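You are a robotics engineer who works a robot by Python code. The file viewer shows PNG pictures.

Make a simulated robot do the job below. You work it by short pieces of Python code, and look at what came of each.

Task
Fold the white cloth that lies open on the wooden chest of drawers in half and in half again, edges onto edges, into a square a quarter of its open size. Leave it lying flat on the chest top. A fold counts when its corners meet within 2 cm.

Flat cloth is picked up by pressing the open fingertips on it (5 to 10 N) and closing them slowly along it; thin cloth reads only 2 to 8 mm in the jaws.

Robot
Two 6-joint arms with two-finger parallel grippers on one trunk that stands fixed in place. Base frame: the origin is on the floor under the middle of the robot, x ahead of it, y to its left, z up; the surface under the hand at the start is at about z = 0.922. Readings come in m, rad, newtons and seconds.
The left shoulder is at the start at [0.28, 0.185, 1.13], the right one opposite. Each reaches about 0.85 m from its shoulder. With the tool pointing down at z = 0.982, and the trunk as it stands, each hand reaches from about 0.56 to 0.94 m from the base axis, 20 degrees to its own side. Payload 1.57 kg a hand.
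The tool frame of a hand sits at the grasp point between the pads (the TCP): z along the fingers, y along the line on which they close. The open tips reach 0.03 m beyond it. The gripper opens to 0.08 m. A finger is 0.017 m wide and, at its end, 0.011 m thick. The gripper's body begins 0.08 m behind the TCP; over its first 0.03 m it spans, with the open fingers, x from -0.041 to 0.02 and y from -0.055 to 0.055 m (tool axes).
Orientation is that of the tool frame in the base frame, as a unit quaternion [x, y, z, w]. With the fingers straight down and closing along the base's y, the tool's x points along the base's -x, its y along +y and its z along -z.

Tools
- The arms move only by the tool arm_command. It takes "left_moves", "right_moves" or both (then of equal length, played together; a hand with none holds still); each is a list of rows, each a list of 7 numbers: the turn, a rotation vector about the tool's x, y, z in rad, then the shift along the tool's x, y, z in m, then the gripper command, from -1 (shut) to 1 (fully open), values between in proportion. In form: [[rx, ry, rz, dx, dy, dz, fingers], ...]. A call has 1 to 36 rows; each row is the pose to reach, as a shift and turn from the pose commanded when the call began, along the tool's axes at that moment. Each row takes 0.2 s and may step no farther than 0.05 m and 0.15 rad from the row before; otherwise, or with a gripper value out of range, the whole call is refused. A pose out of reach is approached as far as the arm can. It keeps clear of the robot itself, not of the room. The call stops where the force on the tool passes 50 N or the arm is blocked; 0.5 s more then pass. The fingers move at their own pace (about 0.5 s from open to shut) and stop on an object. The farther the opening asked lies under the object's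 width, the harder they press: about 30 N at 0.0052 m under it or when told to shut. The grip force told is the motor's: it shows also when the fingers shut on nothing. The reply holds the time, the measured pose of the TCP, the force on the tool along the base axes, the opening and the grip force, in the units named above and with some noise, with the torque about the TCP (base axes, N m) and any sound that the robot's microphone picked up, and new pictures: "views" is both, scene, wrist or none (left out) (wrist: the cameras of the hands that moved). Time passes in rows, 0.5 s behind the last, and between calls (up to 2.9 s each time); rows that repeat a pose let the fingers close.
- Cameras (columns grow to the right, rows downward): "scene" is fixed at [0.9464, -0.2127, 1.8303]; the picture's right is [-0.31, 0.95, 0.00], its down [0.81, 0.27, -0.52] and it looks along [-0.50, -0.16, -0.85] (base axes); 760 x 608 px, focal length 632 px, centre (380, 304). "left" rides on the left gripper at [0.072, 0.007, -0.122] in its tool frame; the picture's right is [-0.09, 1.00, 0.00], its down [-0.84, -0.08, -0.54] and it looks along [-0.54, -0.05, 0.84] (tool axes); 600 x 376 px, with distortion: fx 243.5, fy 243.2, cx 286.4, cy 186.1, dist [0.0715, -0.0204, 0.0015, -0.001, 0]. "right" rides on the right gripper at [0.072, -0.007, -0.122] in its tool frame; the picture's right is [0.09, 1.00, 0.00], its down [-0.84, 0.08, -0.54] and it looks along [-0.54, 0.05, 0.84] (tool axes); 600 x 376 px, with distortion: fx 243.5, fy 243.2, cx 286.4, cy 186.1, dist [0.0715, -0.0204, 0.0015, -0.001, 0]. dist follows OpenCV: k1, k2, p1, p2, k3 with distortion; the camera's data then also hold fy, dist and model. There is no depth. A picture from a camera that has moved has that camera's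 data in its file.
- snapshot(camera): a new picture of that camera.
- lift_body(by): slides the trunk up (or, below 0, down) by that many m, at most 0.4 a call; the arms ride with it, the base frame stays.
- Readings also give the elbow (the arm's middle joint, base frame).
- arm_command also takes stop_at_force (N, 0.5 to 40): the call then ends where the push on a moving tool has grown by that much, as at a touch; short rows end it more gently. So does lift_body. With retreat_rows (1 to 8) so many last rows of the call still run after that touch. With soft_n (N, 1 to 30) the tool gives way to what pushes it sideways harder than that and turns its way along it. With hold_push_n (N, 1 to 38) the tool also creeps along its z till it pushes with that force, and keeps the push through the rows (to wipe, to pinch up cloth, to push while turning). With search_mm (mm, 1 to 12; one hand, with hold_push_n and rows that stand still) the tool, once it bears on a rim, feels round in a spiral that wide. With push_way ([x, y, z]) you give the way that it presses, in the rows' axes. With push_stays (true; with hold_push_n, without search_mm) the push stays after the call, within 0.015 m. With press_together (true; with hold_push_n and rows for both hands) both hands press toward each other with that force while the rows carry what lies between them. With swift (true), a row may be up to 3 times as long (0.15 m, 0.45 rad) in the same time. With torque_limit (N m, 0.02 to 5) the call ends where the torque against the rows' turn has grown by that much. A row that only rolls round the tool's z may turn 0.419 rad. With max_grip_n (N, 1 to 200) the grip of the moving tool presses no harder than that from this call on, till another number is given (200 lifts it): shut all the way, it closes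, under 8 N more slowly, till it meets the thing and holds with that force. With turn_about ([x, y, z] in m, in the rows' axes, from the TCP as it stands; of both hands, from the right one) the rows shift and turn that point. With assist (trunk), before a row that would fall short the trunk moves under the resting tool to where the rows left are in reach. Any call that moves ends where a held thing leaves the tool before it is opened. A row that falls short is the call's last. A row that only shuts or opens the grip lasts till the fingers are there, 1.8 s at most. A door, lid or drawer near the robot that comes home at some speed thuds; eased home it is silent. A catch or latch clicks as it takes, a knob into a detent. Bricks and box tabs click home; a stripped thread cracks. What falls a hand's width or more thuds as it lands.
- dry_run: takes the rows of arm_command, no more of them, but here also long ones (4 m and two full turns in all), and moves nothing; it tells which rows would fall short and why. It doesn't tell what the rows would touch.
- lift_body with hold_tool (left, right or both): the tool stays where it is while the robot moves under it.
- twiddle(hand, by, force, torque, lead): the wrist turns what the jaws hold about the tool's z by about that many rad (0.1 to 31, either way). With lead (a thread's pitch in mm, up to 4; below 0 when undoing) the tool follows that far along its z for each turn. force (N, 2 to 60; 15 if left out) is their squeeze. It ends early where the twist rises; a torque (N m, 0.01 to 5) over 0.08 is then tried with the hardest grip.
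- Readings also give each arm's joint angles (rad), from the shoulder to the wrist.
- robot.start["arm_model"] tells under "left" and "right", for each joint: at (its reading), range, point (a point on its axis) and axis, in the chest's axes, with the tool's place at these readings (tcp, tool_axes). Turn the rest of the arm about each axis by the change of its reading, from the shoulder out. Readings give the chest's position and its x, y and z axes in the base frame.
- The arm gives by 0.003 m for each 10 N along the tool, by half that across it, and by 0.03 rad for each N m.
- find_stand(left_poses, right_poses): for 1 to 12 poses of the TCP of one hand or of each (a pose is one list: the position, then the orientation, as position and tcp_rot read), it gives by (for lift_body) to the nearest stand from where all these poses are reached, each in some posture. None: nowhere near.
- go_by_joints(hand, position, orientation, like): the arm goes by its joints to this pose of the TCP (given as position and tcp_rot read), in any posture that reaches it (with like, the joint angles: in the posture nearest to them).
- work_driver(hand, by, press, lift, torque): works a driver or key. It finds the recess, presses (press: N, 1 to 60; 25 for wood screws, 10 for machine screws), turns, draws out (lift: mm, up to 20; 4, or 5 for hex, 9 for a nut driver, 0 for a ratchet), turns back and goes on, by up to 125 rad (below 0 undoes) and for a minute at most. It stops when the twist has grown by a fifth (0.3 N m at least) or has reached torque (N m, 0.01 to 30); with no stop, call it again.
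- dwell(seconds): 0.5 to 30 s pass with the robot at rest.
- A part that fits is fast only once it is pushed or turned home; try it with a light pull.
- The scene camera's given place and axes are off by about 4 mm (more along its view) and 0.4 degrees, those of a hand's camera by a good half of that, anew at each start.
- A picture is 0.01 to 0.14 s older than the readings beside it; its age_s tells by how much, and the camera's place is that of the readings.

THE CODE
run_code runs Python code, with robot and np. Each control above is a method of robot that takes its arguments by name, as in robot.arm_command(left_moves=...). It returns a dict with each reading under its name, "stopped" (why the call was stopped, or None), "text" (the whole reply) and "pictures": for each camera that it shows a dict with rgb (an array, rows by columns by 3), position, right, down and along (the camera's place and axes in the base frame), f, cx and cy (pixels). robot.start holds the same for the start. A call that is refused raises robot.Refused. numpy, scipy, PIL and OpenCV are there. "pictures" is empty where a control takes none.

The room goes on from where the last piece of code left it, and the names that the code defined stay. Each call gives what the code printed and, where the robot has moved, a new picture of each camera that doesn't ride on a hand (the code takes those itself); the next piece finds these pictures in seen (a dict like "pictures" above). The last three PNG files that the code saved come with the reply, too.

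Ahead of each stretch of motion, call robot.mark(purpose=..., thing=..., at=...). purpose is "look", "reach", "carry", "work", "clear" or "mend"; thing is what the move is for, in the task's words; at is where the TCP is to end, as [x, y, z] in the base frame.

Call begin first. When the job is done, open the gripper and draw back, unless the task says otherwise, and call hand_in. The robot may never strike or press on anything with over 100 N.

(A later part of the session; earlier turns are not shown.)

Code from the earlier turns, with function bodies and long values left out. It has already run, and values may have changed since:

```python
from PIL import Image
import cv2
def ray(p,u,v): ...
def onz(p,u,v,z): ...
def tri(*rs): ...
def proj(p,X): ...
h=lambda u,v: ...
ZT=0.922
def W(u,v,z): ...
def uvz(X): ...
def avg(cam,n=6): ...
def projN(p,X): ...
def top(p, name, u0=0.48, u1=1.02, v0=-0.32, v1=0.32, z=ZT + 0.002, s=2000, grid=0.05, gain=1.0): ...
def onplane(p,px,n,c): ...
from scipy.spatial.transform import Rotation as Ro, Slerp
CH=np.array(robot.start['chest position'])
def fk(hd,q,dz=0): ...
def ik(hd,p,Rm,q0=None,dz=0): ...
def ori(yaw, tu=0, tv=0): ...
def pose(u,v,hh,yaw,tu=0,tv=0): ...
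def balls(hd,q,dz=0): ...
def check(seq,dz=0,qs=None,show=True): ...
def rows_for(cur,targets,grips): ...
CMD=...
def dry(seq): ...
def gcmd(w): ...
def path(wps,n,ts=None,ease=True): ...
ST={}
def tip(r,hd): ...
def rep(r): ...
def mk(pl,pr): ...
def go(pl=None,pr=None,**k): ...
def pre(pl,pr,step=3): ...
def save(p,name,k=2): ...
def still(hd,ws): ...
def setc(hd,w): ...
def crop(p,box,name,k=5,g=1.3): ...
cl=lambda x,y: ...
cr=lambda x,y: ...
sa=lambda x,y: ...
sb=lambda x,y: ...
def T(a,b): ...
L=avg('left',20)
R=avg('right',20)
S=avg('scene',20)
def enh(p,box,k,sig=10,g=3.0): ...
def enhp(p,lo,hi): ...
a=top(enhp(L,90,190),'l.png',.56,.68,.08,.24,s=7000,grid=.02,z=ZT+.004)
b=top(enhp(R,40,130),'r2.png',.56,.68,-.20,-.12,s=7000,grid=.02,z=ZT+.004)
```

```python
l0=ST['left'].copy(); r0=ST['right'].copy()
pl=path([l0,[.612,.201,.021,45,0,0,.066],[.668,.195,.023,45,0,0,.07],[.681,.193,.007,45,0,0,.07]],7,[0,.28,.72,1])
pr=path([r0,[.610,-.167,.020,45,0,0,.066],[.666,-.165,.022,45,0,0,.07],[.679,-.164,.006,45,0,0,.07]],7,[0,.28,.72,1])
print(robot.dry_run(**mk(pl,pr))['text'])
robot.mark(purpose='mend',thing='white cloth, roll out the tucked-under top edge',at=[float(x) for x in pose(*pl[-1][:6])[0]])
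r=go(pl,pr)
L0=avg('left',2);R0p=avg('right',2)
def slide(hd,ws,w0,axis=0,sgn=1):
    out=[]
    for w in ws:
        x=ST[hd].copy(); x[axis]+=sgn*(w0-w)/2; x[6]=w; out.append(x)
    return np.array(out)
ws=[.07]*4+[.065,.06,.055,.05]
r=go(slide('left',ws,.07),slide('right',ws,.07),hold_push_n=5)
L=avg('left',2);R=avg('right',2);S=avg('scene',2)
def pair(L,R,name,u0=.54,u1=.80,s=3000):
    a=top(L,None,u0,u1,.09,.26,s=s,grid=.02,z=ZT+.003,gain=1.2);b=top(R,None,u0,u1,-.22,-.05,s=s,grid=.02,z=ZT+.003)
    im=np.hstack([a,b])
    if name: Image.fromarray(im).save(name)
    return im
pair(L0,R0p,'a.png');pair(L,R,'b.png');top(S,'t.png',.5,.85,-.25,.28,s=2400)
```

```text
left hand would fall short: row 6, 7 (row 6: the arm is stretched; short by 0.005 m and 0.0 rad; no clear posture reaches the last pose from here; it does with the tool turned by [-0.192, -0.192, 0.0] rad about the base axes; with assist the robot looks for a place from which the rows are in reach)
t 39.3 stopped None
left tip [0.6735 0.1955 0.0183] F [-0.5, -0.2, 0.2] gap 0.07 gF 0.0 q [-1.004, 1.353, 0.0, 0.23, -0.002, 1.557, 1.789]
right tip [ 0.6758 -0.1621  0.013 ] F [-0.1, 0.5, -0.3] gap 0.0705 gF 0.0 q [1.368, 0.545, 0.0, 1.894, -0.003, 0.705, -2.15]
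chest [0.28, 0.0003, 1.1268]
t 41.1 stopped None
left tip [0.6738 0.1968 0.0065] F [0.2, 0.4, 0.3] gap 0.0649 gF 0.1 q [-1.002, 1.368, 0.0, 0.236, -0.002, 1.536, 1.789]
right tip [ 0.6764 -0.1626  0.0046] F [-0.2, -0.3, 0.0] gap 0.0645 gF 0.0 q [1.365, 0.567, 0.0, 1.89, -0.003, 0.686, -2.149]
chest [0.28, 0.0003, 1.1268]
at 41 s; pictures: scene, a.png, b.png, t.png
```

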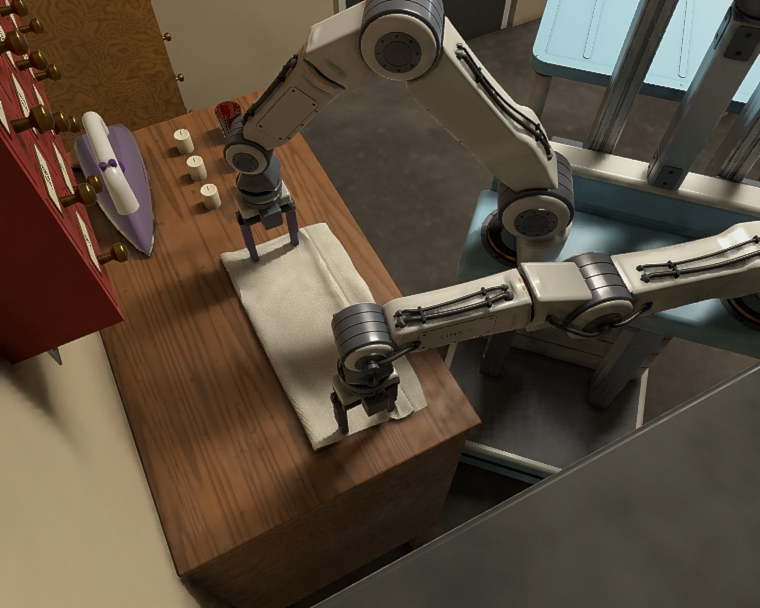

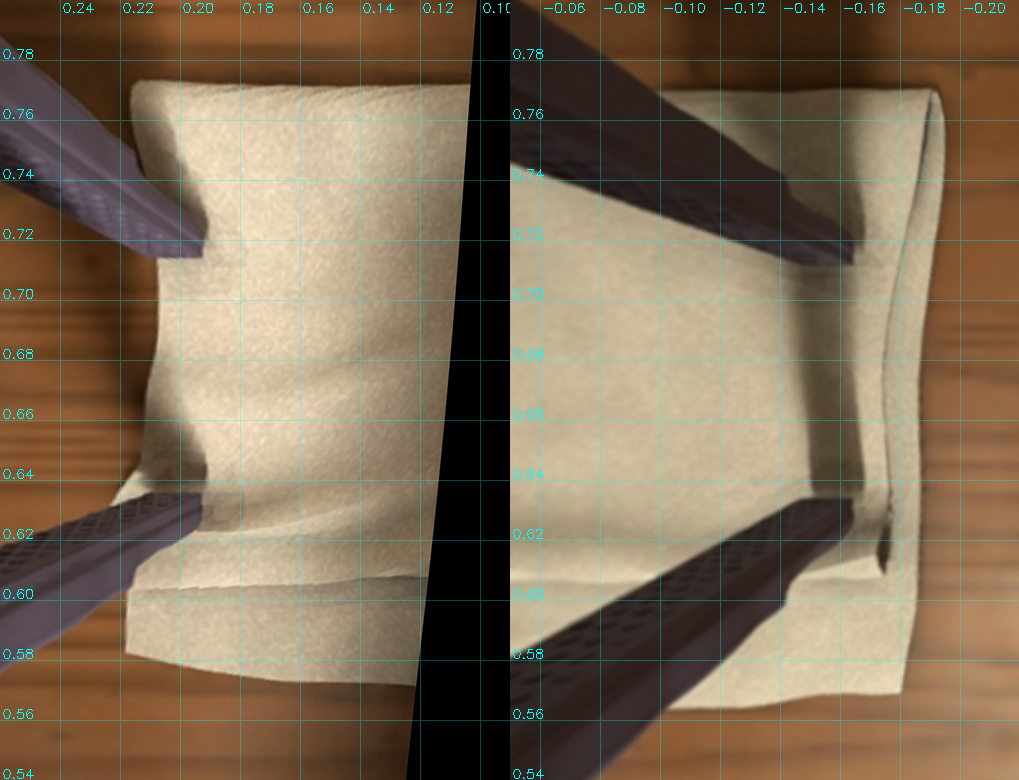

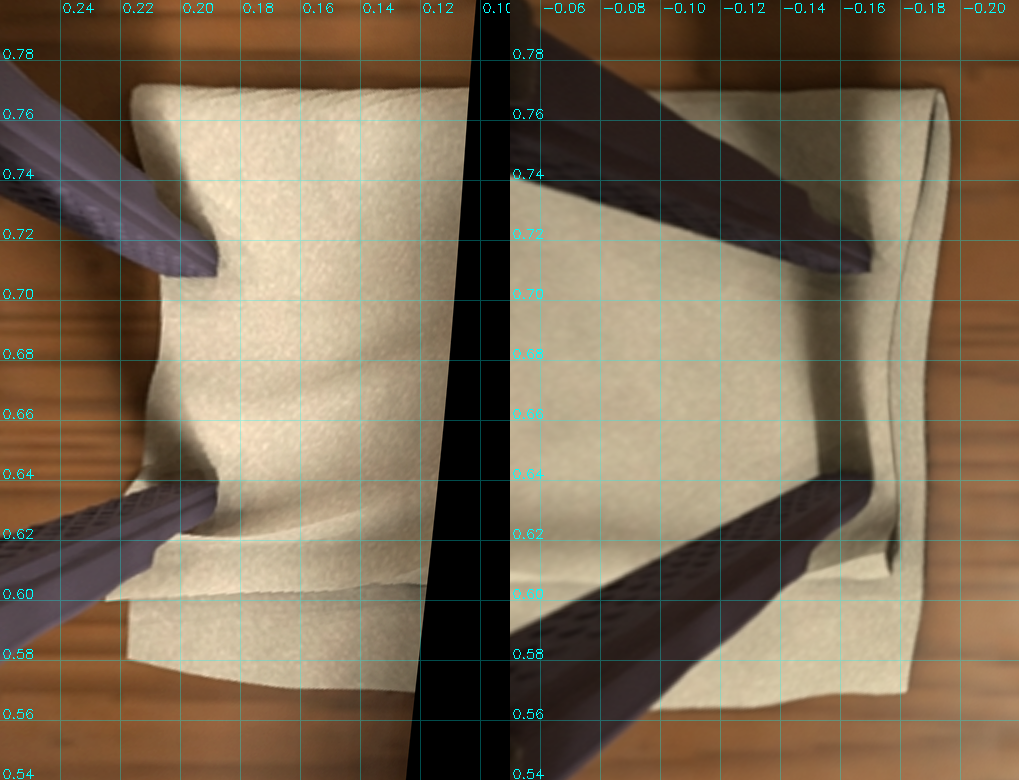

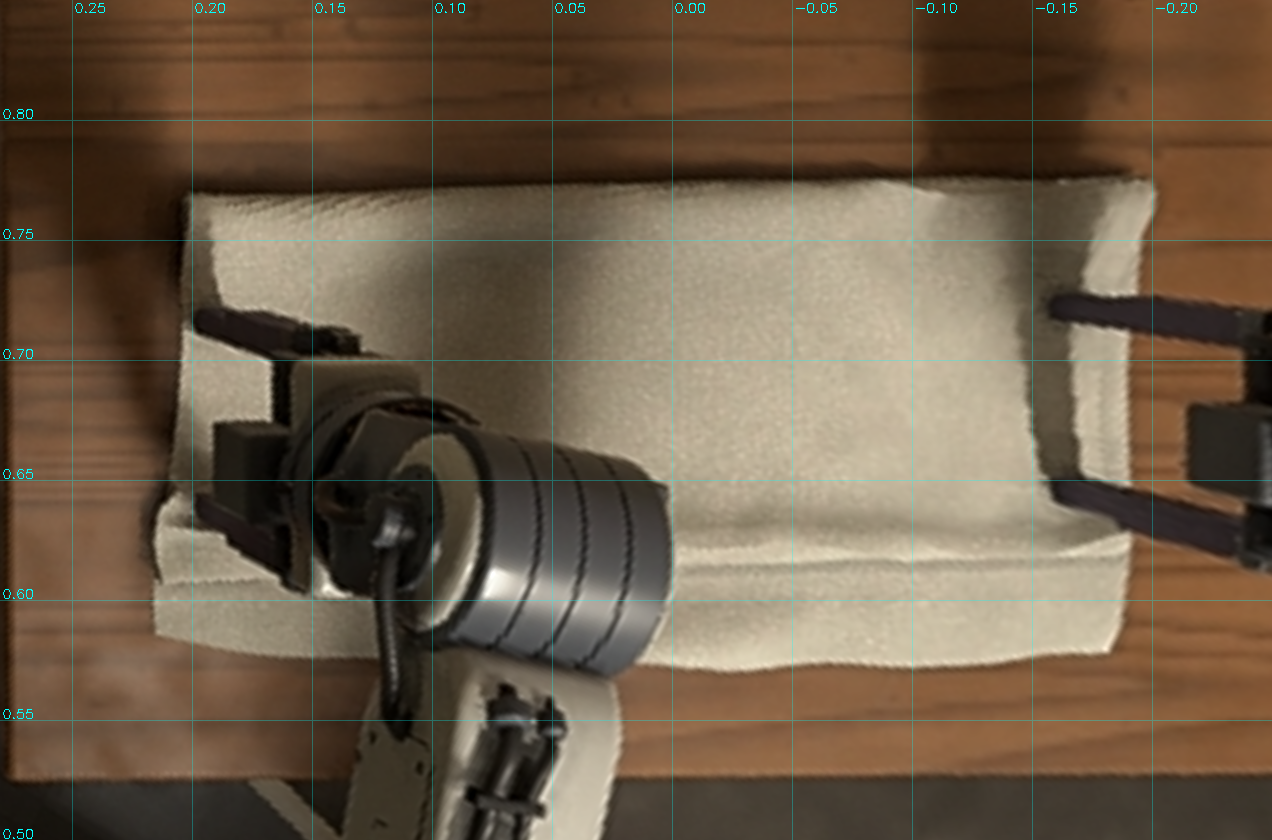

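```python
print(r['text'][:900])
def sync(r,hds=('left','right')):
    for hd in hds:
        Rm=Ro.from_quat(r[hd+'_tcp_rot']).as_matrix(); CMD[hd]=(np.array(r[hd+'_position']),Rm)
        ST[hd][:3]=tip(r,hd); ST[hd][6]=r[hd+'_finger_gap']
def safe(pl,pr):
    t=robot.dry_run(**mk(pl,pr))['text']
    if 'every row is in reach' not in t: raise RuntimeError(t)
sync(r)
def ft(u,v,hh,t,w):
    # pose from the near fingertip's place
    d=w/2+.0045; a=np.radians(t); return [u+d*np.cos(a),v,hh+d*np.sin(a),45,t,0,w]
pl=path([ST['left'],ft(.641,.195,.011,8,.05),ft(.645,.194,.008,13,.04)],4,[0,.6,1])
pr=path([ST['right'],ft(.642,-.163,.010,8,.05),ft(.645,-.163,.007,13,.04)],4,[0,.6,1])
safe(pl,pr); r=go(pl,pr)
L0=avg('left',2);R0p=avg('right',2)
def drag(hd,ds,du=1,dv=0):
    return np.array([ST[hd]+[d*du,d*dv,0,0,0,0,0] for d in ds])
ds=[0,0,0,0,.003,.007,.011,.015]
pl,pr=drag('left',ds),drag('right',ds); safe(pl,pr)
r=go(pl,pr,hold_push_n=3)
L=avg('left',2);R=avg('right',2);S=avg('scene',2)
pair(L0,R0p,'a.png');pair(L,R,'b.png');top(S,'t.png',.5,.85,-.25,.28,s=2400)
```

```text
time: 41.1
left_position: [0.6155, -0.3373, 0.9585]
left_tcp_rot: [-0.382, 0.924, 0.0, 0.001]
left_force: [0.2, 0.4, 0.3]
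left_ft_torque: [0.01, 0.02, 0.01]
left_finger_gap: 0.0649
left_grasp_force: 0.1
left_joint angles: [-1.002, 1.368, 0.0, 0.236, -0.002, 1.536, 1.789]
left_elbow: [0.4579, -0.0913, 1.1575]
left hand out of reach, approached as far as the arm can: row 5 (row 5: the arm is stretched; short by 0.0 m and 0.0 rad)
right_position: [0.3635, -0.5933, 0.9566]
right_tcp_rot: [-0.383, 0.924, 0.002, -0.002]
right_force: [-0.2, -0.3, 0.0]
right_ft_torque: [0.0, 0.02, 0.01]
right_finger_gap: 0.0645
right_grasp_force: 0.0
right_joint angles: [1.365, 0.567, 0.0, 1.89, -0.003, 0.686, -2.149]
right_elbow: [0.3201, -0.3861, 1.3865]
left joints allow a turn about the tool's z of: [0.175, -0.175]
right joints allow a turn about the tool's z of: [5.061, -0.873]
trunk travel left (down, up):
Traceback (most recent call last):
  File "code18", line 16, in <module>
    safe(pl,pr); r=go(pl,pr)
    ~~~~^^^^^^^
  File "code18", line 9, in safe
    if 'every row is in reach' not in t: raise RuntimeError(t)
                                         ^^^^^^^^^^^^^^^^^^^^^
RuntimeError: left hand would fall short: row 1, 2, 3, 4 (row 1: joint 3 at its end (1 is at the shoulder); short by 0.003 m and 0.017 rad; another posture of the arm reaches the last pose; with assist the robot looks for a place from which the rows are in reach)
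at 41 s; pictures: scene
```

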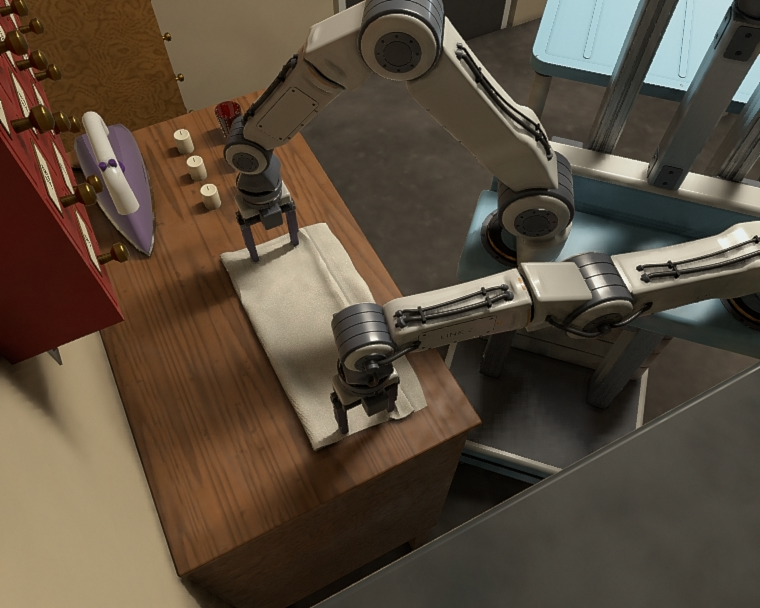

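```python
q=np.array(r['left_joint angles']); dz=r['chest position'][2]-CH[2]
for q4 in [.035,.15,.236,.3,.35,.4,.45,.5,.6,.8,1.0]:
    qq=q.copy();qq[3]=q4;J=fk('left',qq)[2];print(q4,np.linalg.norm(J[5]-J[1]))
tgt=ft(.645,.194,.02,13,.04)
qn,e=ik('left',*pose(*tgt[:6]),[-1,1.1,0,.9,0,1,1.8],dz);print(qn,e)
for s in np.linspace(0,1,9):
    p,Rm,J=fk('left',q+(qn-q)*s,dz);print(uvz(p+.03*Rm[:,2])-[0,0,ZT])
def d1(wps):
    print(wps[-1],robot.dry_run(**mk(np.array(wps),None))['text'])
l0=ST['left']
d1([l0+[0,0,.03,0,0,0,0]])
d1([l0+[0.002,0,.02,0,0,0,0],tgt])
d1([l0+[0.004,0,.02,0,0,0,0],tgt])
d1([l0+[0.0,0,.04,0,0,0,0],tgt])
d1([tgt])
```

```text
0.035 0.621097807430425
0.15 0.6235342618373639
0.236 0.6240143267284497
0.3 0.6236254889633117
0.35 0.6228789398191521
0.4 0.621744493016803
0.45 0.6202228651271658
0.5 0.6183150173705545
0.6 0.6133457270769196
0.8 0.598841806822152
1.0 0.5783793896746683
[-1.0268  0.9278  0.      1.1101 -0.0695  0.8844  1.8505] 7.75110067873871e-09
[0.6747 0.1949 0.007 ]
[0.6803 0.1938 0.0093]
[0.6841 0.1931 0.0116]
[0.6861 0.1927 0.014 ]
[0.6862 0.1925 0.0163]
[0.6845 0.1926 0.0186]
[0.6811 0.1929 0.021 ]
[0.6759 0.1933 0.0232]
[0.6689 0.194  0.0255]
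[ 0.6738  0.1968  0.0365 45.      0.      0.      0.0649] left hand would fall short: row 1 (row 1: the arm is stretched; short by 0.021 m and 0.0 rad; the last pose is in reach with the trunk moved by 0.05 m; with assist the robot looks for a place from which the rows are in reach)
[np.float64(0.6688720665872383), 0.194, np.float64(0.025511300831424694), 45, 13, 0, 0.04] left hand would fall short: row 1 (row 1: the arm is stretched; short by 0.021 m and 0.0 rad; another posture of the arm reaches the last pose; with assist the robot looks for a place from which the rows are in reach)
[np.float64(0.6688720665872383), 0.194, np.float64(0.025511300831424694), 45, 13, 0, 0.04] left hand would fall short: row 1 (row 1: the arm is stretched; short by 0.021 m and 0.0 rad; another posture of the arm reaches the last pose; with assist the robot looks for a place from which the rows are in reach)
[np.float64(0.6688720665872383), 0.194, np.float64(0.025511300831424694), 45, 13, 0, 0.04] left hand would fall short: row 1 (row 1: the arm is stretched; short by 0.031 m and 0.0 rad; another posture of the arm reaches the last pose; with assist the robot looks for a place from which the rows are in reach)
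[np.float64(0.6688720665872383), 0.194, np.float64(0.025511300831424694), 45, 13, 0, 0.04] left hand would fall short: row 1 (row 1: joint 3 at its end (1 is at the shoulder); short by 0.02 m and 0.192 rad; another posture of the arm reaches the last pose; with assist the robot looks for a place from which the rows are in reach)
at 41 s; pictures: scene
```

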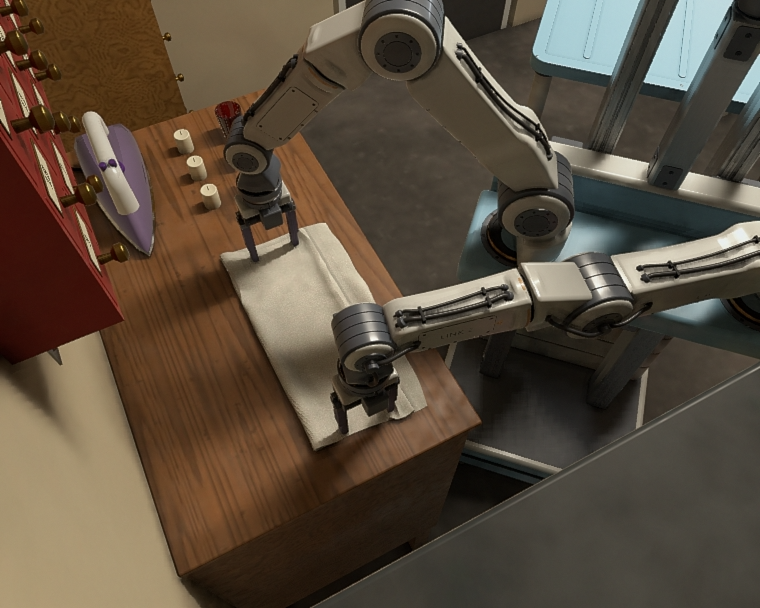

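```python
tgt=ft(.645,.194,.018,13,.065)
p,Rm=pose(*tgt[:6]); qn,e=ik('left',p,Rm,[-1,1.1,0,.9,0,1,1.8],dz)
r=robot.go_by_joints(hand='left',position=[float(x) for x in p],orientation=[float(x) for x in Ro.from_matrix(Rm).as_quat()],like=[float(x) for x in qn])
rep(r); setc('left',tgt)
pl=path([ST['left'],ft(.645,.194,.008,13,.04)],4)
pr=path([ST['right'],ft(.642,-.163,.010,8,.05),ft(.645,-.163,.007,13,.04)],4,[0,.6,1])
safe(pl,pr); r=go(pl,pr)
L0=avg('left',2);R0p=avg('right',2);pair(L0,R0p,'a.png')
```

```text
t 43.1 stopped None
left tip [0.6814 0.1942 0.026 ] F [-0.2, -1.3, -0.1] gap 0.0649 gF 0.0 q [-1.025, 0.977, 0.0, 1.014, -0.066, 0.932, 1.845]
right tip [ 0.6763 -0.1626  0.0046] F [0.1, 0.2, 0.1] gap 0.0645 gF 0.1 q [1.365, 0.572, 0.0, 1.892, -0.003, 0.679, -2.149]
chest [0.2805, -0.0009, 1.1287]
t 44.4 stopped None
left tip [0.6698 0.1917 0.0141] F [0.0, -0.6, 0.1] gap 0.0403 gF 0.0 q [-1.03, 0.955, 0.0, 1.103, -0.073, 0.866, 1.857]
right tip [ 0.6715 -0.1622  0.0113] F [-0.1, -0.5, 0.4] gap 0.0404 gF 0.0 q [1.468, 0.459, 0.0, 2.11, 0.374, 0.419, -2.587]
chest [0.2806, -0.001, 1.1287]
at 44 s; pictures: scene, a.png
```

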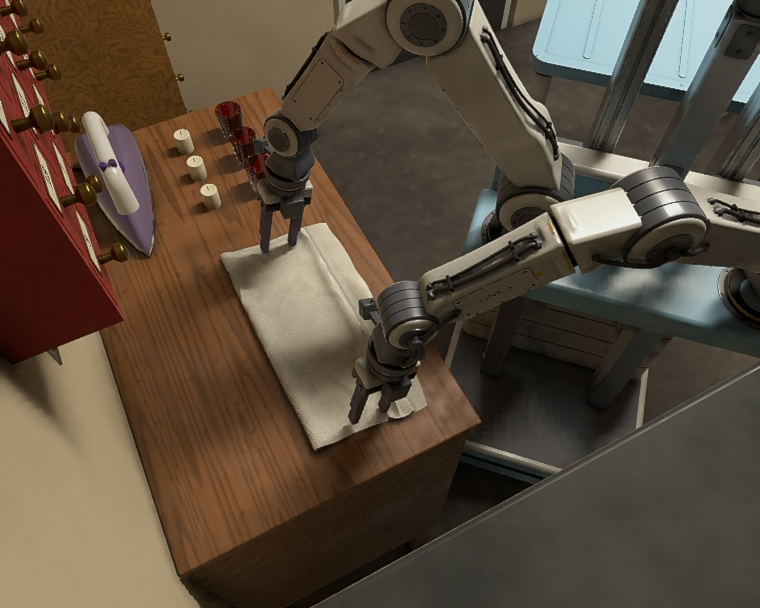

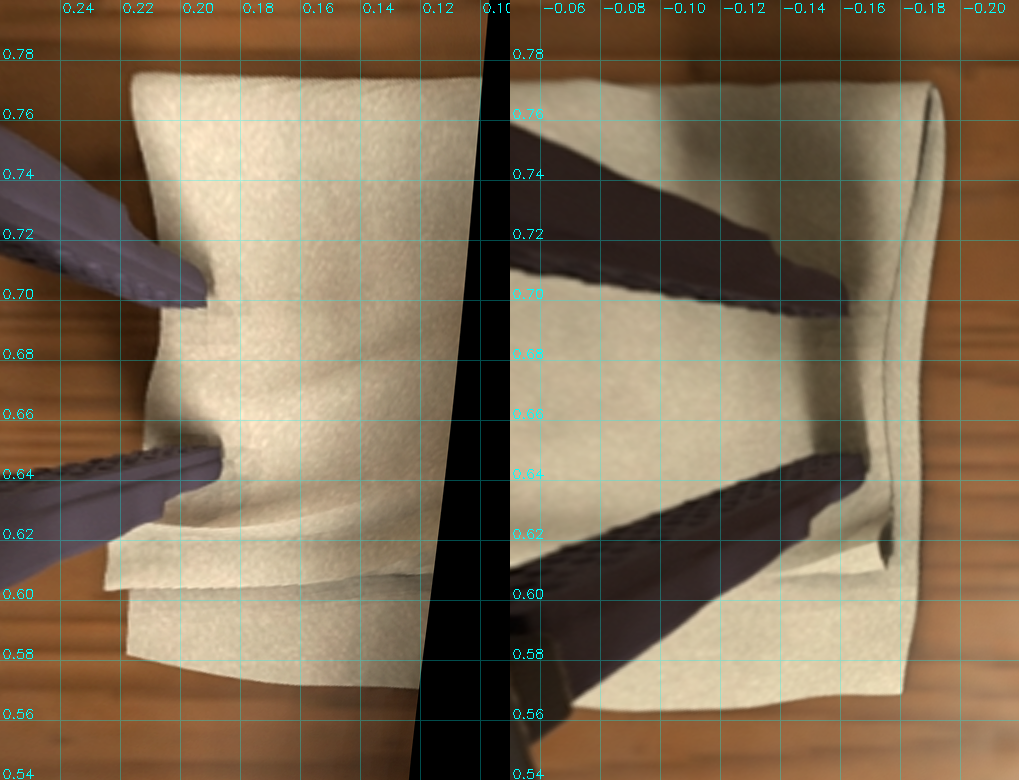

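```python
def drag(hd,ds,du=1,dv=0):
    return np.array([ST[hd]+[d*du,d*dv,0,0,0,0,0] for d in ds])
def resync(r,hds=('left','right')):
    # after a push: the aim lies deeper than the reading by the arm's give
    for hd in hds:
        t=tip(r,hd); w=ST[hd].copy(); w[:3]=t; w[2]-=0.0003*max(r[hd+'_force'][2],0); setc(hd,w)
ds=[0,0,0,0,0,.003,.008,.014,.018]
pl,pr=drag('left',ds),drag('right',ds); safe(pl,pr)
r=go(pl,pr,hold_push_n=3); resync(r)
L=avg('left',2);R=avg('right',2);S=avg('scene',2)
pair(L,R,'b.png');top(S,'t.png',.5,.85,-.25,.28,s=2400)
```

```text
t 46.6 stopped None
left tip [0.688  0.1935 0.0084] F [0.0, -0.2, 1.2] gap 0.0403 gF 0.1 q [-1.021, 1.033, 0.0, 0.958, -0.066, 0.934, 1.841]
right tip [ 0.6896 -0.1617  0.0107] F [-0.9, 0.3, 0.3] gap 0.0404 gF 0.1 q [1.438, 0.492, 0.0, 2.051, 0.342, 0.436, -2.524]
chest [0.2805, -0.0009, 1.1286]
at 47 s; pictures: scene, b.png, t.png
```

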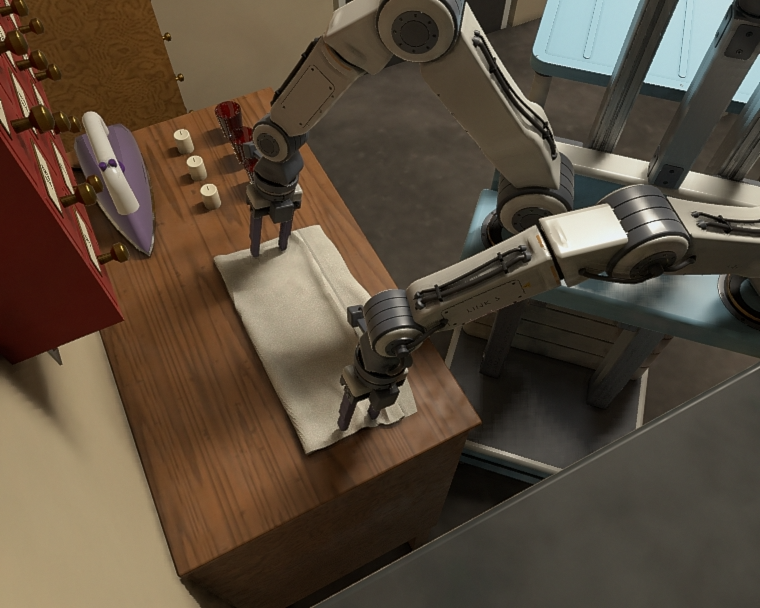

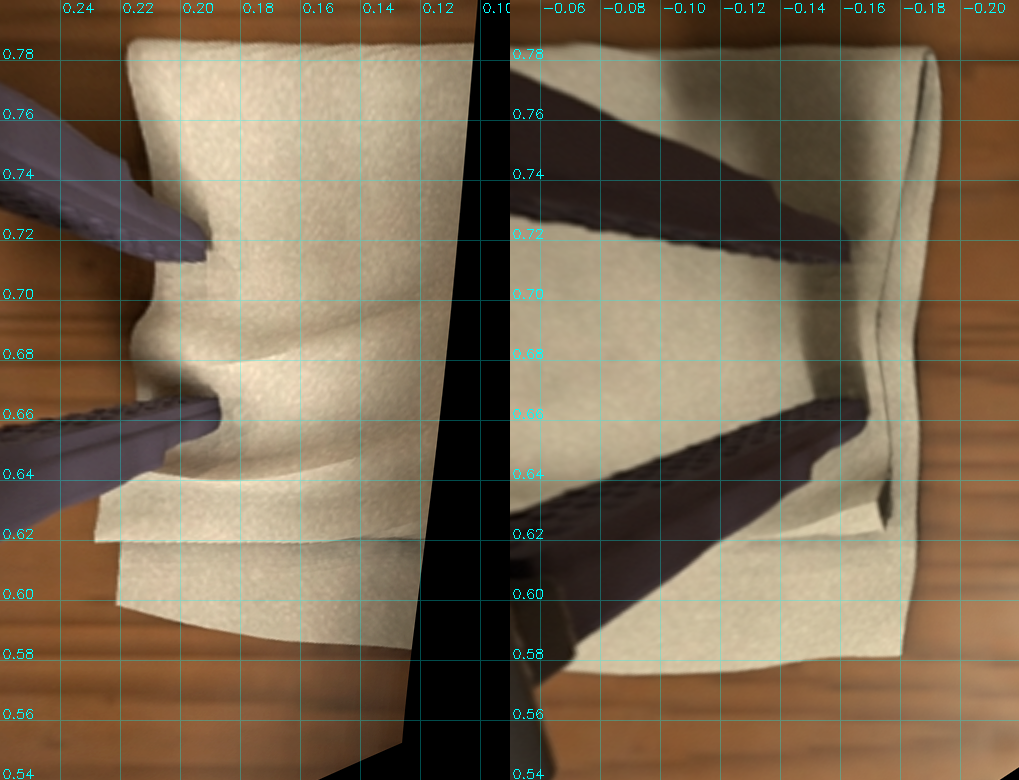

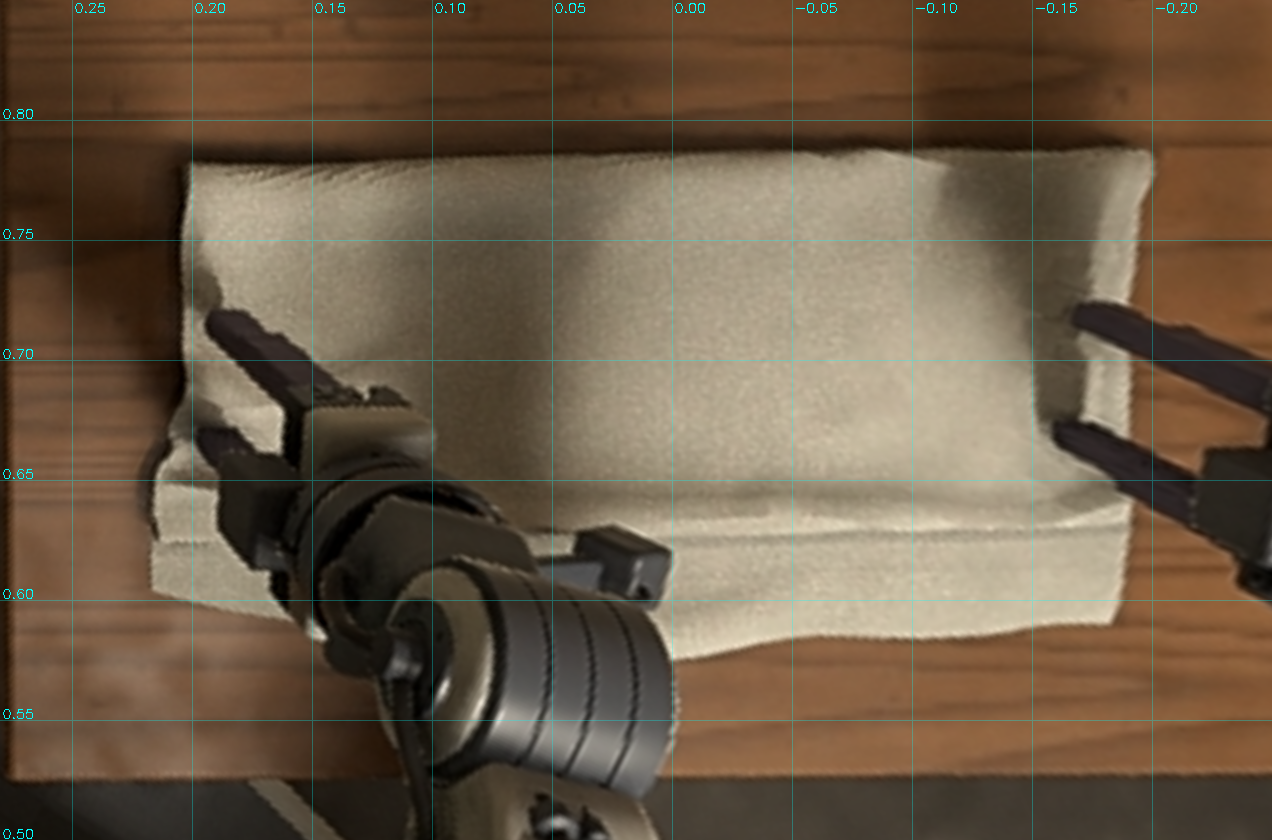

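```python
def clr(pl,pr,dz=0,ql=None,qr=None):
    ql,el=ik('left',*pl,[-1.1,.9,0,1.3,0,.9,.3] if ql is None else ql,dz); qr,er=ik('right',*pr,[.7,.6,0,1.8,0,.7,0] if qr is None else qr,dz)
    a=balls('left',ql,dz);b=balls('right',qr,dz)
    D=np.linalg.norm(a[:,None,:3]-b[None,:,:3],axis=2)-a[:,None,3]-b[None,:,3]
    return round(D.min(),3),tuple(int(x) for x in np.unravel_index(D.argmin(),D.shape)),round(el+er,3),round(ql[3],2)
print('calib',clr(pose(.585,.14,0,-45,10),pose(.75,.14,0,-45)),clr(pose(.585,.10,0,-45,10),pose(.75,.10,0,-45)))
def mid(uc,vc,phi,tl,tr,hh=0,half=.083):
    f=np.radians(phi); b=np.array([np.cos(f),-np.sin(f)])
    l=np.array([uc,vc])-half*b; rr=np.array([uc,vc])+half*b
    return [*l,hh,-45-phi,tl*b[0],tl*b[1]],[*rr,hh,-45-phi,tr*b[0],tr*b[1]]
for dz in [0,.12]:
  for uc,vc,phi in [(.68,.07,0),(.68,.10,0),(.68,.13,0),(.72,.07,0),(.72,.10,0),(.70,.06,15),(.70,.09,15),(.72,.06,30),(.72,.09,30)]:
    print(dz,uc,vc,phi,[ (tl,clr(*[pose(*w) for w in mid(uc,vc,phi,tl,0)],dz)) for tl in (5,15,28)])
```

```text
calib (np.float64(-0.009), (19, 8), np.float64(0.0), np.float64(1.45)) (np.float64(-0.028), (18, 7), np.float64(0.0), np.float64(1.36))
0 0.68 0.07 0 [(5, (np.float64(-0.032), (18, 7), np.float64(0.0), np.float64(1.06))), (15, (np.float64(-0.047), (19, 7), np.float64(0.0), np.float64(1.33))), (28, (np.float64(-0.06), (19, 6), np.float64(0.0), np.float64(1.59)))]
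0 0.68 0.1 0 [(5, (np.float64(-0.021), (18, 8), np.float64(0.0), np.float64(1.16))), (15, (np.float64(-0.033), (19, 7), np.float64(0.0), np.float64(1.41))), (28, (np.float64(-0.041), (19, 6), np.float64(0.0), np.float64(1.67)))]
0 0.68 0.13 0 [(5, (np.float64(-0.009), (18, 8), np.float64(0.0), np.float64(1.24))), (15, (np.float64(-0.017), (19, 7), np.float64(0.0), np.float64(1.48))), (28, (np.float64(-0.022), (20, 6), np.float64(0.0), np.float64(1.74)))]
0 0.72 0.07 0 [(5, (np.float64(-0.022), (17, 7), np.float64(0.0), np.float64(0.7))), (15, (np.float64(-0.04), (18, 7), np.float64(0.0), np.float64(1.09))), (28, (np.float64(-0.052), (19, 7), np.float64(0.0), np.float64(1.41)))]
0 0.72 0.1 0 [(5, (np.float64(-0.012), (18, 8), np.float64(0.0), np.float64(0.84))), (15, (np.float64(-0.026), (18, 8), np.float64(0.0), np.float64(1.19))), (28, (np.float64(-0.038), (19, 7), np.float64(0.0), np.float64(1.49)))]
0 0.7 0.06 15 [(5, (np.float64(-0.009), (17, 7), np.float64(0.0), np.float64(0.94))), (15, (np.float64(-0.015), (18, 7), np.float64(0.0), np.float64(1.27))), (28, (np.float64(-0.015), (19, 6), np.float64(0.0), np.float64(1.58)))]
0 0.7 0.09 15 [(5, (np.float64(0.003), (18, 8), np.float64(0.0), np.float64(1.04))), (15, (np.float64(0.001), (19, 8), np.float64(0.0), np.float64(1.35))), (28, (np.float64(0.002), (19, 7), np.float64(0.0), np.float64(1.64)))]
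0 0.72 0.06 30 [(5, (np.float64(0.021), (17, 7), np.float64(0.0), np.float64(0.75))), (15, (np.float64(0.024), (18, 7), np.float64(0.0), np.float64(1.15))), (28, (np.float64(0.035), (19, 7), np.float64(0.0), np.float64(1.48)))]
0 0.72 0.09 30 [(5, (np.float64(0.029), (26, 35), np.float64(0.0), np.float64(0.86))), (15, (np.float64(0.038), (18, 8), np.float64(0.0), np.float64(1.21))), (28, (np.float64(0.052), (19, 7), np.float64(0.0), np.float64(1.53)))]
0.12 0.68 0.07 0 [(5, (np.float64(-0.021), (16, 6), np.float64(0.0), np.float64(1.04))), (15, (np.float64(-0.035), (17, 6), np.float64(0.0), np.float64(1.3))), (28, (np.float64(-0.047), (17, 5), np.float64(0.0), np.float64(1.54)))]
0.12 0.68 0.1 0 [(5, (np.float64(-0.011), (16, 6), np.float64(0.0), np.float64(1.14))), (15, (np.float64(-0.023), (17, 6), np.float64(0.0), np.float64(1.38))), (28, (np.float64(-0.03), (17, 5), np.float64(0.0), np.float64(1.62)))]
0.12 0.68 0.13 0 [(5, (np.float64(0.001), (17, 7), np.float64(0.0), np.float64(1.22))), (15, (np.float64(-0.008), (17, 6), np.float64(0.0), np.float64(1.46))), (28, (np.float64(-0.012), (17, 5), np.float64(0.0), np.float64(1.68)))]
0.12 0.72 0.07 0 [(5, (np.float64(-0.002), (16, 6), np.float64(0.0), np.float64(0.66))), (15, (np.float64(-0.023), (16, 6), np.float64(0.0), np.float64(1.05))), (28, (np.float64(-0.037), (17, 5), np.float64(0.0), np.float64(1.35)))]
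0.12 0.72 0.1 0 [(5, (np.float64(0.003), (16, 6), np.float64(0.0), np.float64(0.81))), (15, (np.float64(-0.013), (17, 6), np.float64(0.0), np.float64(1.15))), (28, (np.float64(-0.022), (17, 6), np.float64(0.0), np.float64(1.43)))]
0.12 0.7 0.06 15 [(5, (np.float64(0.002), (16, 6), np.float64(0.0), np.float64(0.92))), (15, (np.float64(-0.006), (17, 6), np.float64(0.0), np.float64(1.24))), (28, (np.float64(-0.007), (17, 5), np.float64(0.0), np.float64(1.53)))]
0.12 0.7 0.09 15 [(5, (np.float64(0.012), (16, 6), np.float64(0.0), np.float64(1.02))), (15, (np.float64(0.008), (17, 6), np.float64(0.0), np.float64(1.32))), (28, (np.float64(0.011), (17, 5), np.float64(0.0), np.float64(1.59)))]
0.12 0.72 0.06 30 [(5, (np.float64(0.029), (26, 35), np.float64(0.0), np.float64(0.71))), (15, (np.float64(0.031), (16, 6), np.float64(0.0), np.float64(1.11))), (28, (np.float64(0.041), (17, 6), np.float64(0.0), np.float64(1.43)))]
0.12 0.72 0.09 30 [(5, (np.float64(0.029), (26, 35), np.float64(0.0), np.float64(0.83))), (15, (np.float64(0.045), (16, 6), np.float64(0.0), np.float64(1.18))), (28, (np.float64(0.057), (17, 6), np.float64(0.0), np.float64(1.48)))]
at 47 s; pictures: none, as the robot has not moved
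```

```python
for v in [.03,.05,.065]:
    print(v,'L vertical, R parked',clr(pose(.595,v,0,-45,5),pose(.76,-.13,.05,-45)),clr(pose(.595,v,0,-45,5),pose(.76,-.17,.05,-45)),clr(pose(.595,v,0,-45,5),pose(.62,-.17,.05,20)))
    for tv in [-25,-35,-45]:
        print('   lean',tv,clr(pose(.595,v,0.005,-45,5,tv),pose(.76,v,0,-45)),clr(pose(.595,v,0.005,-45,15,tv),pose(.76,v,0,-45)),'top',clr(pose(.595,v,0.21,-45,15,tv),pose(.76,v,.21,-45)),clr(pose(.595,v,0.21,-45,15,tv),pose(.76,v,.21,-45,0,15)))
v=.05
print(dry([(pose(.62,.15,.04,0,5),pose(.76,-.17,.05,0)),(pose(.595,v,0,-45,5),pose(.76,-.17,.05,-45)),(pose(.595,v,0.005,-45,10,-38),pose(.76,-.10,.03,-45)),(pose(.595,v,0.005,-45,10,-38),pose(.76,v,0,-45)),
 (pose(.595,v,0.21,-45,15,-38),pose(.76,v,0.21,-45)),(pose(.595,.22,0.01,-45,15,-30),pose(.76,.22,0.01,-45,0,-10))]))
```

```text
0.03 L vertical, R parked (np.float64(-0.02), (17, 6), np.float64(0.0), np.float64(0.91)) (np.float64(-0.014), (17, 6), np.float64(0.0), np.float64(0.91)) (np.float64(-0.004), (16, 6), np.float64(0.0), np.float64(0.91))
   lean -25 (np.float64(0.023), (18, 7), np.float64(0.0), np.float64(1.27)) (np.float64(0.013), (19, 7), np.float64(0.0), np.float64(1.5)) top (np.float64(0.004), (20, 10), np.float64(0.0), np.float64(1.22)) (np.float64(0.012), (35, 8), np.float64(0.0), np.float64(1.22))
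   lean -35 (np.float64(0.046), (27, 35), np.float64(0.0), np.float64(1.35)) (np.float64(0.045), (18, 6), np.float64(0.0), np.float64(1.56)) top (np.float64(0.027), (35, 7), np.float64(0.0), np.float64(1.34)) (np.float64(0.029), (35, 7), np.float64(0.0), np.float64(1.34))
   lean -45 (np.float64(0.059), (27, 35), np.float64(0.0), np.float64(1.39)) (np.float64(0.073), (18, 6), np.float64(0.0), np.float64(1.6)) top (np.float64(0.042), (35, 7), np.float64(0.0), np.float64(1.44)) (np.float64(0.045), (35, 7), np.float64(0.0), np.float64(1.44))
0.05 L vertical, R parked (np.float64(-0.007), (18, 7), np.float64(0.0), np.float64(1.0)) (np.float64(-0.0), (18, 7), np.float64(0.0), np.float64(1.0)) (np.float64(0.009), (17, 6), np.float64(0.0), np.float64(1.0))
   lean -25 (np.float64(0.033), (18, 7), np.float64(0.0), np.float64(1.31)) (np.float64(0.024), (19, 7), np.float64(0.0), np.float64(1.54)) top (np.float64(0.016), (20, 10), np.float64(0.0), np.float64(1.26)) (np.float64(0.022), (35, 8), np.float64(0.0), np.float64(1.26))
   lean -35 (np.float64(0.046), (27, 35), np.float64(0.0), np.float64(1.38)) (np.float64(0.056), (18, 7), np.float64(0.0), np.float64(1.6)) top (np.float64(0.036), (35, 7), np.float64(0.0), np.float64(1.37)) (np.float64(0.04), (35, 7), np.float64(0.0), np.float64(1.37))
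   lean -45 (np.float64(0.059), (27, 35), np.float64(0.0), np.float64(1.42)) (np.float64(0.077), (27, 35), np.float64(0.0), np.float64(1.62)) top (np.float64(0.053), (35, 7), np.float64(0.0), np.float64(1.46)) (np.float64(0.057), (35, 7), np.float64(0.0), np.float64(1.46))
0.065 L vertical, R parked (np.float64(0.003), (18, 7), np.float64(0.0), np.float64(1.06)) (np.float64(0.01), (18, 7), np.float64(0.0), np.float64(1.06)) (np.float64(0.018), (17, 6), np.float64(0.0), np.float64(1.06))
   lean -25 (np.float64(0.037), (27, 35), np.float64(0.0), np.float64(1.34)) (np.float64(0.032), (19, 7), np.float64(0.0), np.float64(1.57)) top (np.float64(0.024), (22, 15), np.float64(0.0), np.float64(1.29)) (np.float64(0.03), (35, 8), np.float64(0.0), np.float64(1.29))
   lean -35 (np.float64(0.046), (27, 35), np.float64(0.0), np.float64(1.4)) (np.float64(0.065), (18, 7), np.float64(0.0), np.float64(1.61)) top (np.float64(0.044), (35, 7), np.float64(0.0), np.float64(1.39)) (np.float64(0.049), (35, 7), np.float64(0.0), np.float64(1.39))
   lean -45 (np.float64(0.059), (27, 35), np.float64(0.0), np.float64(1.43)) (np.float64(0.077), (27, 35), np.float64(0.0), np.float64(1.63)) top (np.float64(0.061), (35, 7), np.float64(0.0), np.float64(1.48)) (np.float64(0.067), (35, 7), np.float64(0.0), np.float64(1.48))
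every row is in reach
at 47 s; pictures: scene
```

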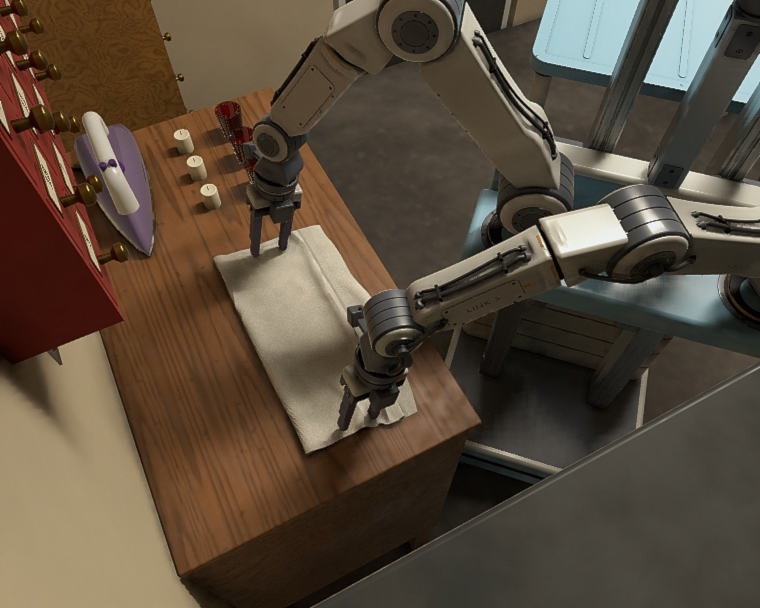

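```python
l0=ST['left'].copy(); r0=ST['right'].copy()
pl=path([l0,[.672,.195,.028,45,9,0,.034],[.612,.202,.028,45,1,0,.022],[.593,.203,.011,45,0,0,.022],[.599,.203,.0065,45,0,0,.022],[.610,.203,.006,45,0,0,.022]],11,[0,.2,.5,.72,.84,1])
pr=path([r0,[.674,-.162,.026,45,9,0,.034],[.618,-.164,.026,45,1,0,.022],[.599,-.165,.014,45,0,0,.022],[.598,-.165,.007,45,0,0,.022]],11,[0,.2,.55,.8,1])
safe(pl,pr)
robot.mark(purpose='mend',thing='white cloth, take the lower corners to relay the first fold',at=[float(x) for x in pose(*pl[-1][:6])[0]])
r=go(pl,pr)
L=avg('left',3);R=avg('right',3)
pair(L,R,'b.png',.55,.70,4000)
Image.fromarray(np.hstack([crop(L,(220,60,360,200),None,5,1.3),crop(R,(220,80,360,220),None,5,1.1)])).save('c.png')
```

```text
t 49.3 stopped None
left tip [0.6101 0.2043 0.0067] F [-1.3, 0.7, 0.5] gap 0.0229 gF 0.1 q [-1.012, 0.937, 0.0, 1.145, -0.003, 1.061, 1.799]
right tip [ 0.5994 -0.1659  0.0058] F [-1.3, 0.0, 0.3] gap 0.0214 gF 0.0 q [1.503, 0.438, 0.0, 2.149, 0.009, 0.553, -2.297]
chest [0.2806, -0.0009, 1.1287]
at 49 s; pictures: scene, b.png, c.png
```

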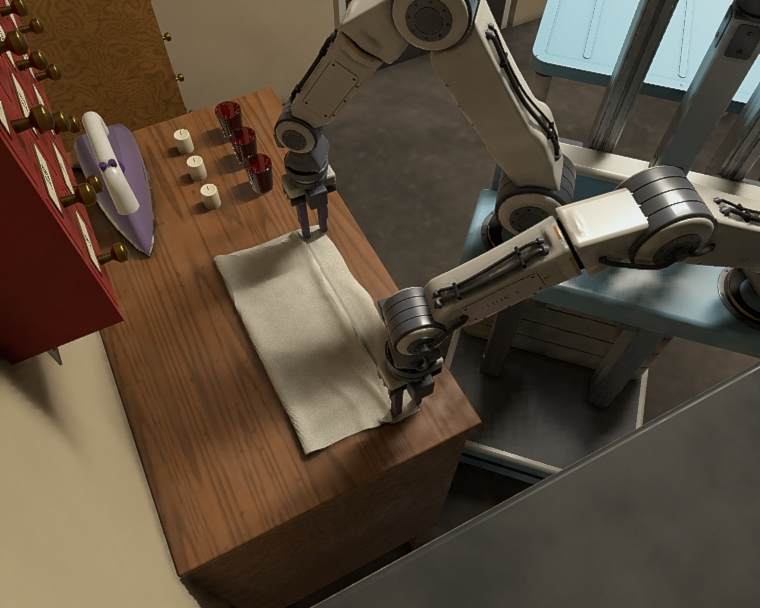

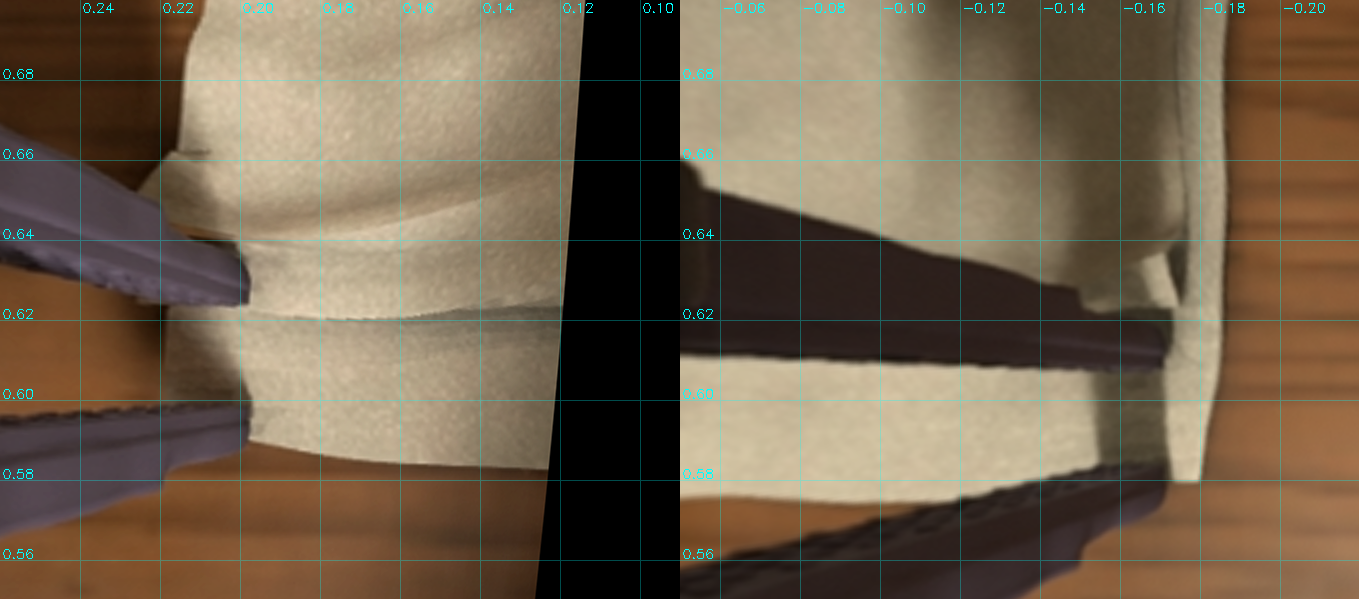

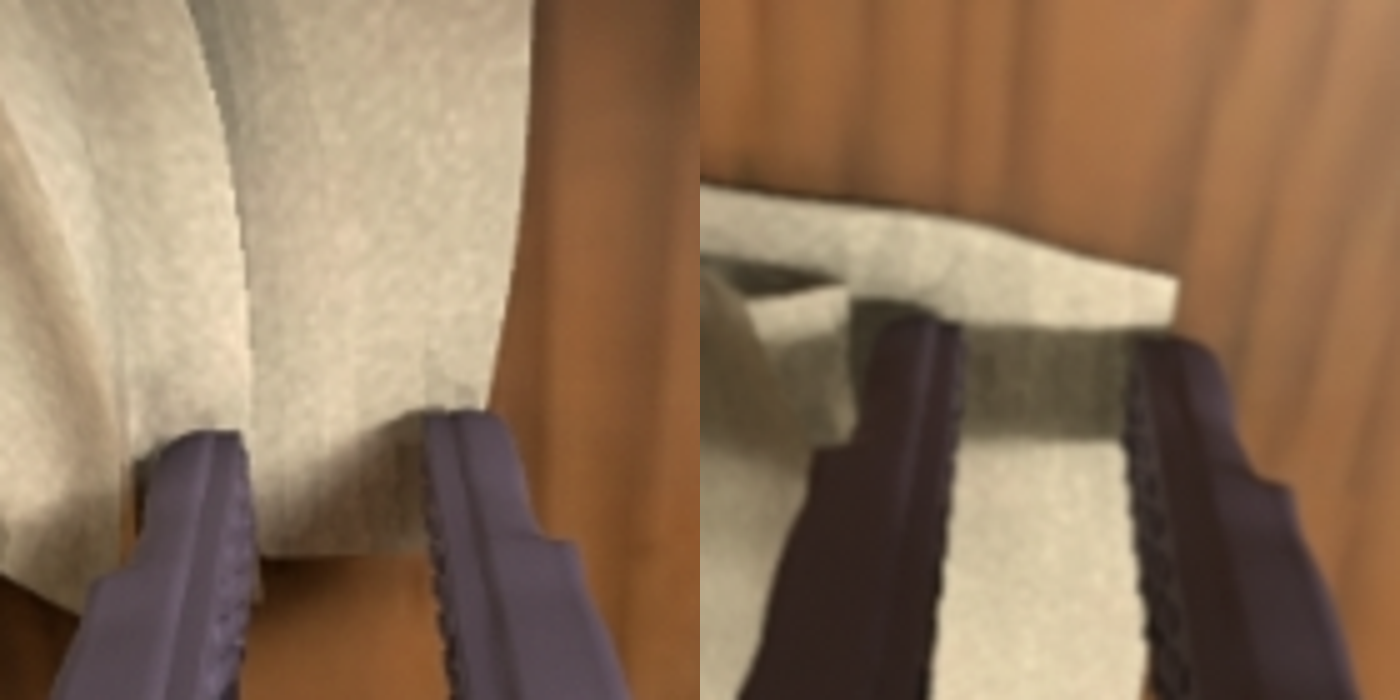

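```python
ws=[.022]*4+[.017,.012,.007,0,0]
pl=still('left',ws); pr=still('right',ws)
pl[:,4]=2.5
safe(pl,pr)
r=go(pl,pr,hold_push_n=7); resync(r)
L=avg('left',3);R=avg('right',3)
pair(L,R,'b.png',.55,.70,4000)
Image.fromarray(np.hstack([crop(L,(220,60,360,200),None,5,1.3),crop(R,(220,80,360,220),None,5,1.1)])).save('c.png')
```

```text
t 52.3 stopped None
left tip [0.6128 0.2046 0.0036] F [-1.3, 0.1, 7.1] gap 0.002 gF 30.0 q [-1.016, 0.913, 0.0, 1.213, -0.014, 0.972, 1.808]
right tip [ 0.5996 -0.1669  0.0014] F [1.7, -1.0, 6.3] gap 0.0019 gF 30.0 q [1.499, 0.452, 0.0, 2.145, 0.002, 0.541, -2.286]
chest [0.2803, -0.0007, 1.1288]
at 52 s; pictures: scene, b.png, c.png
```

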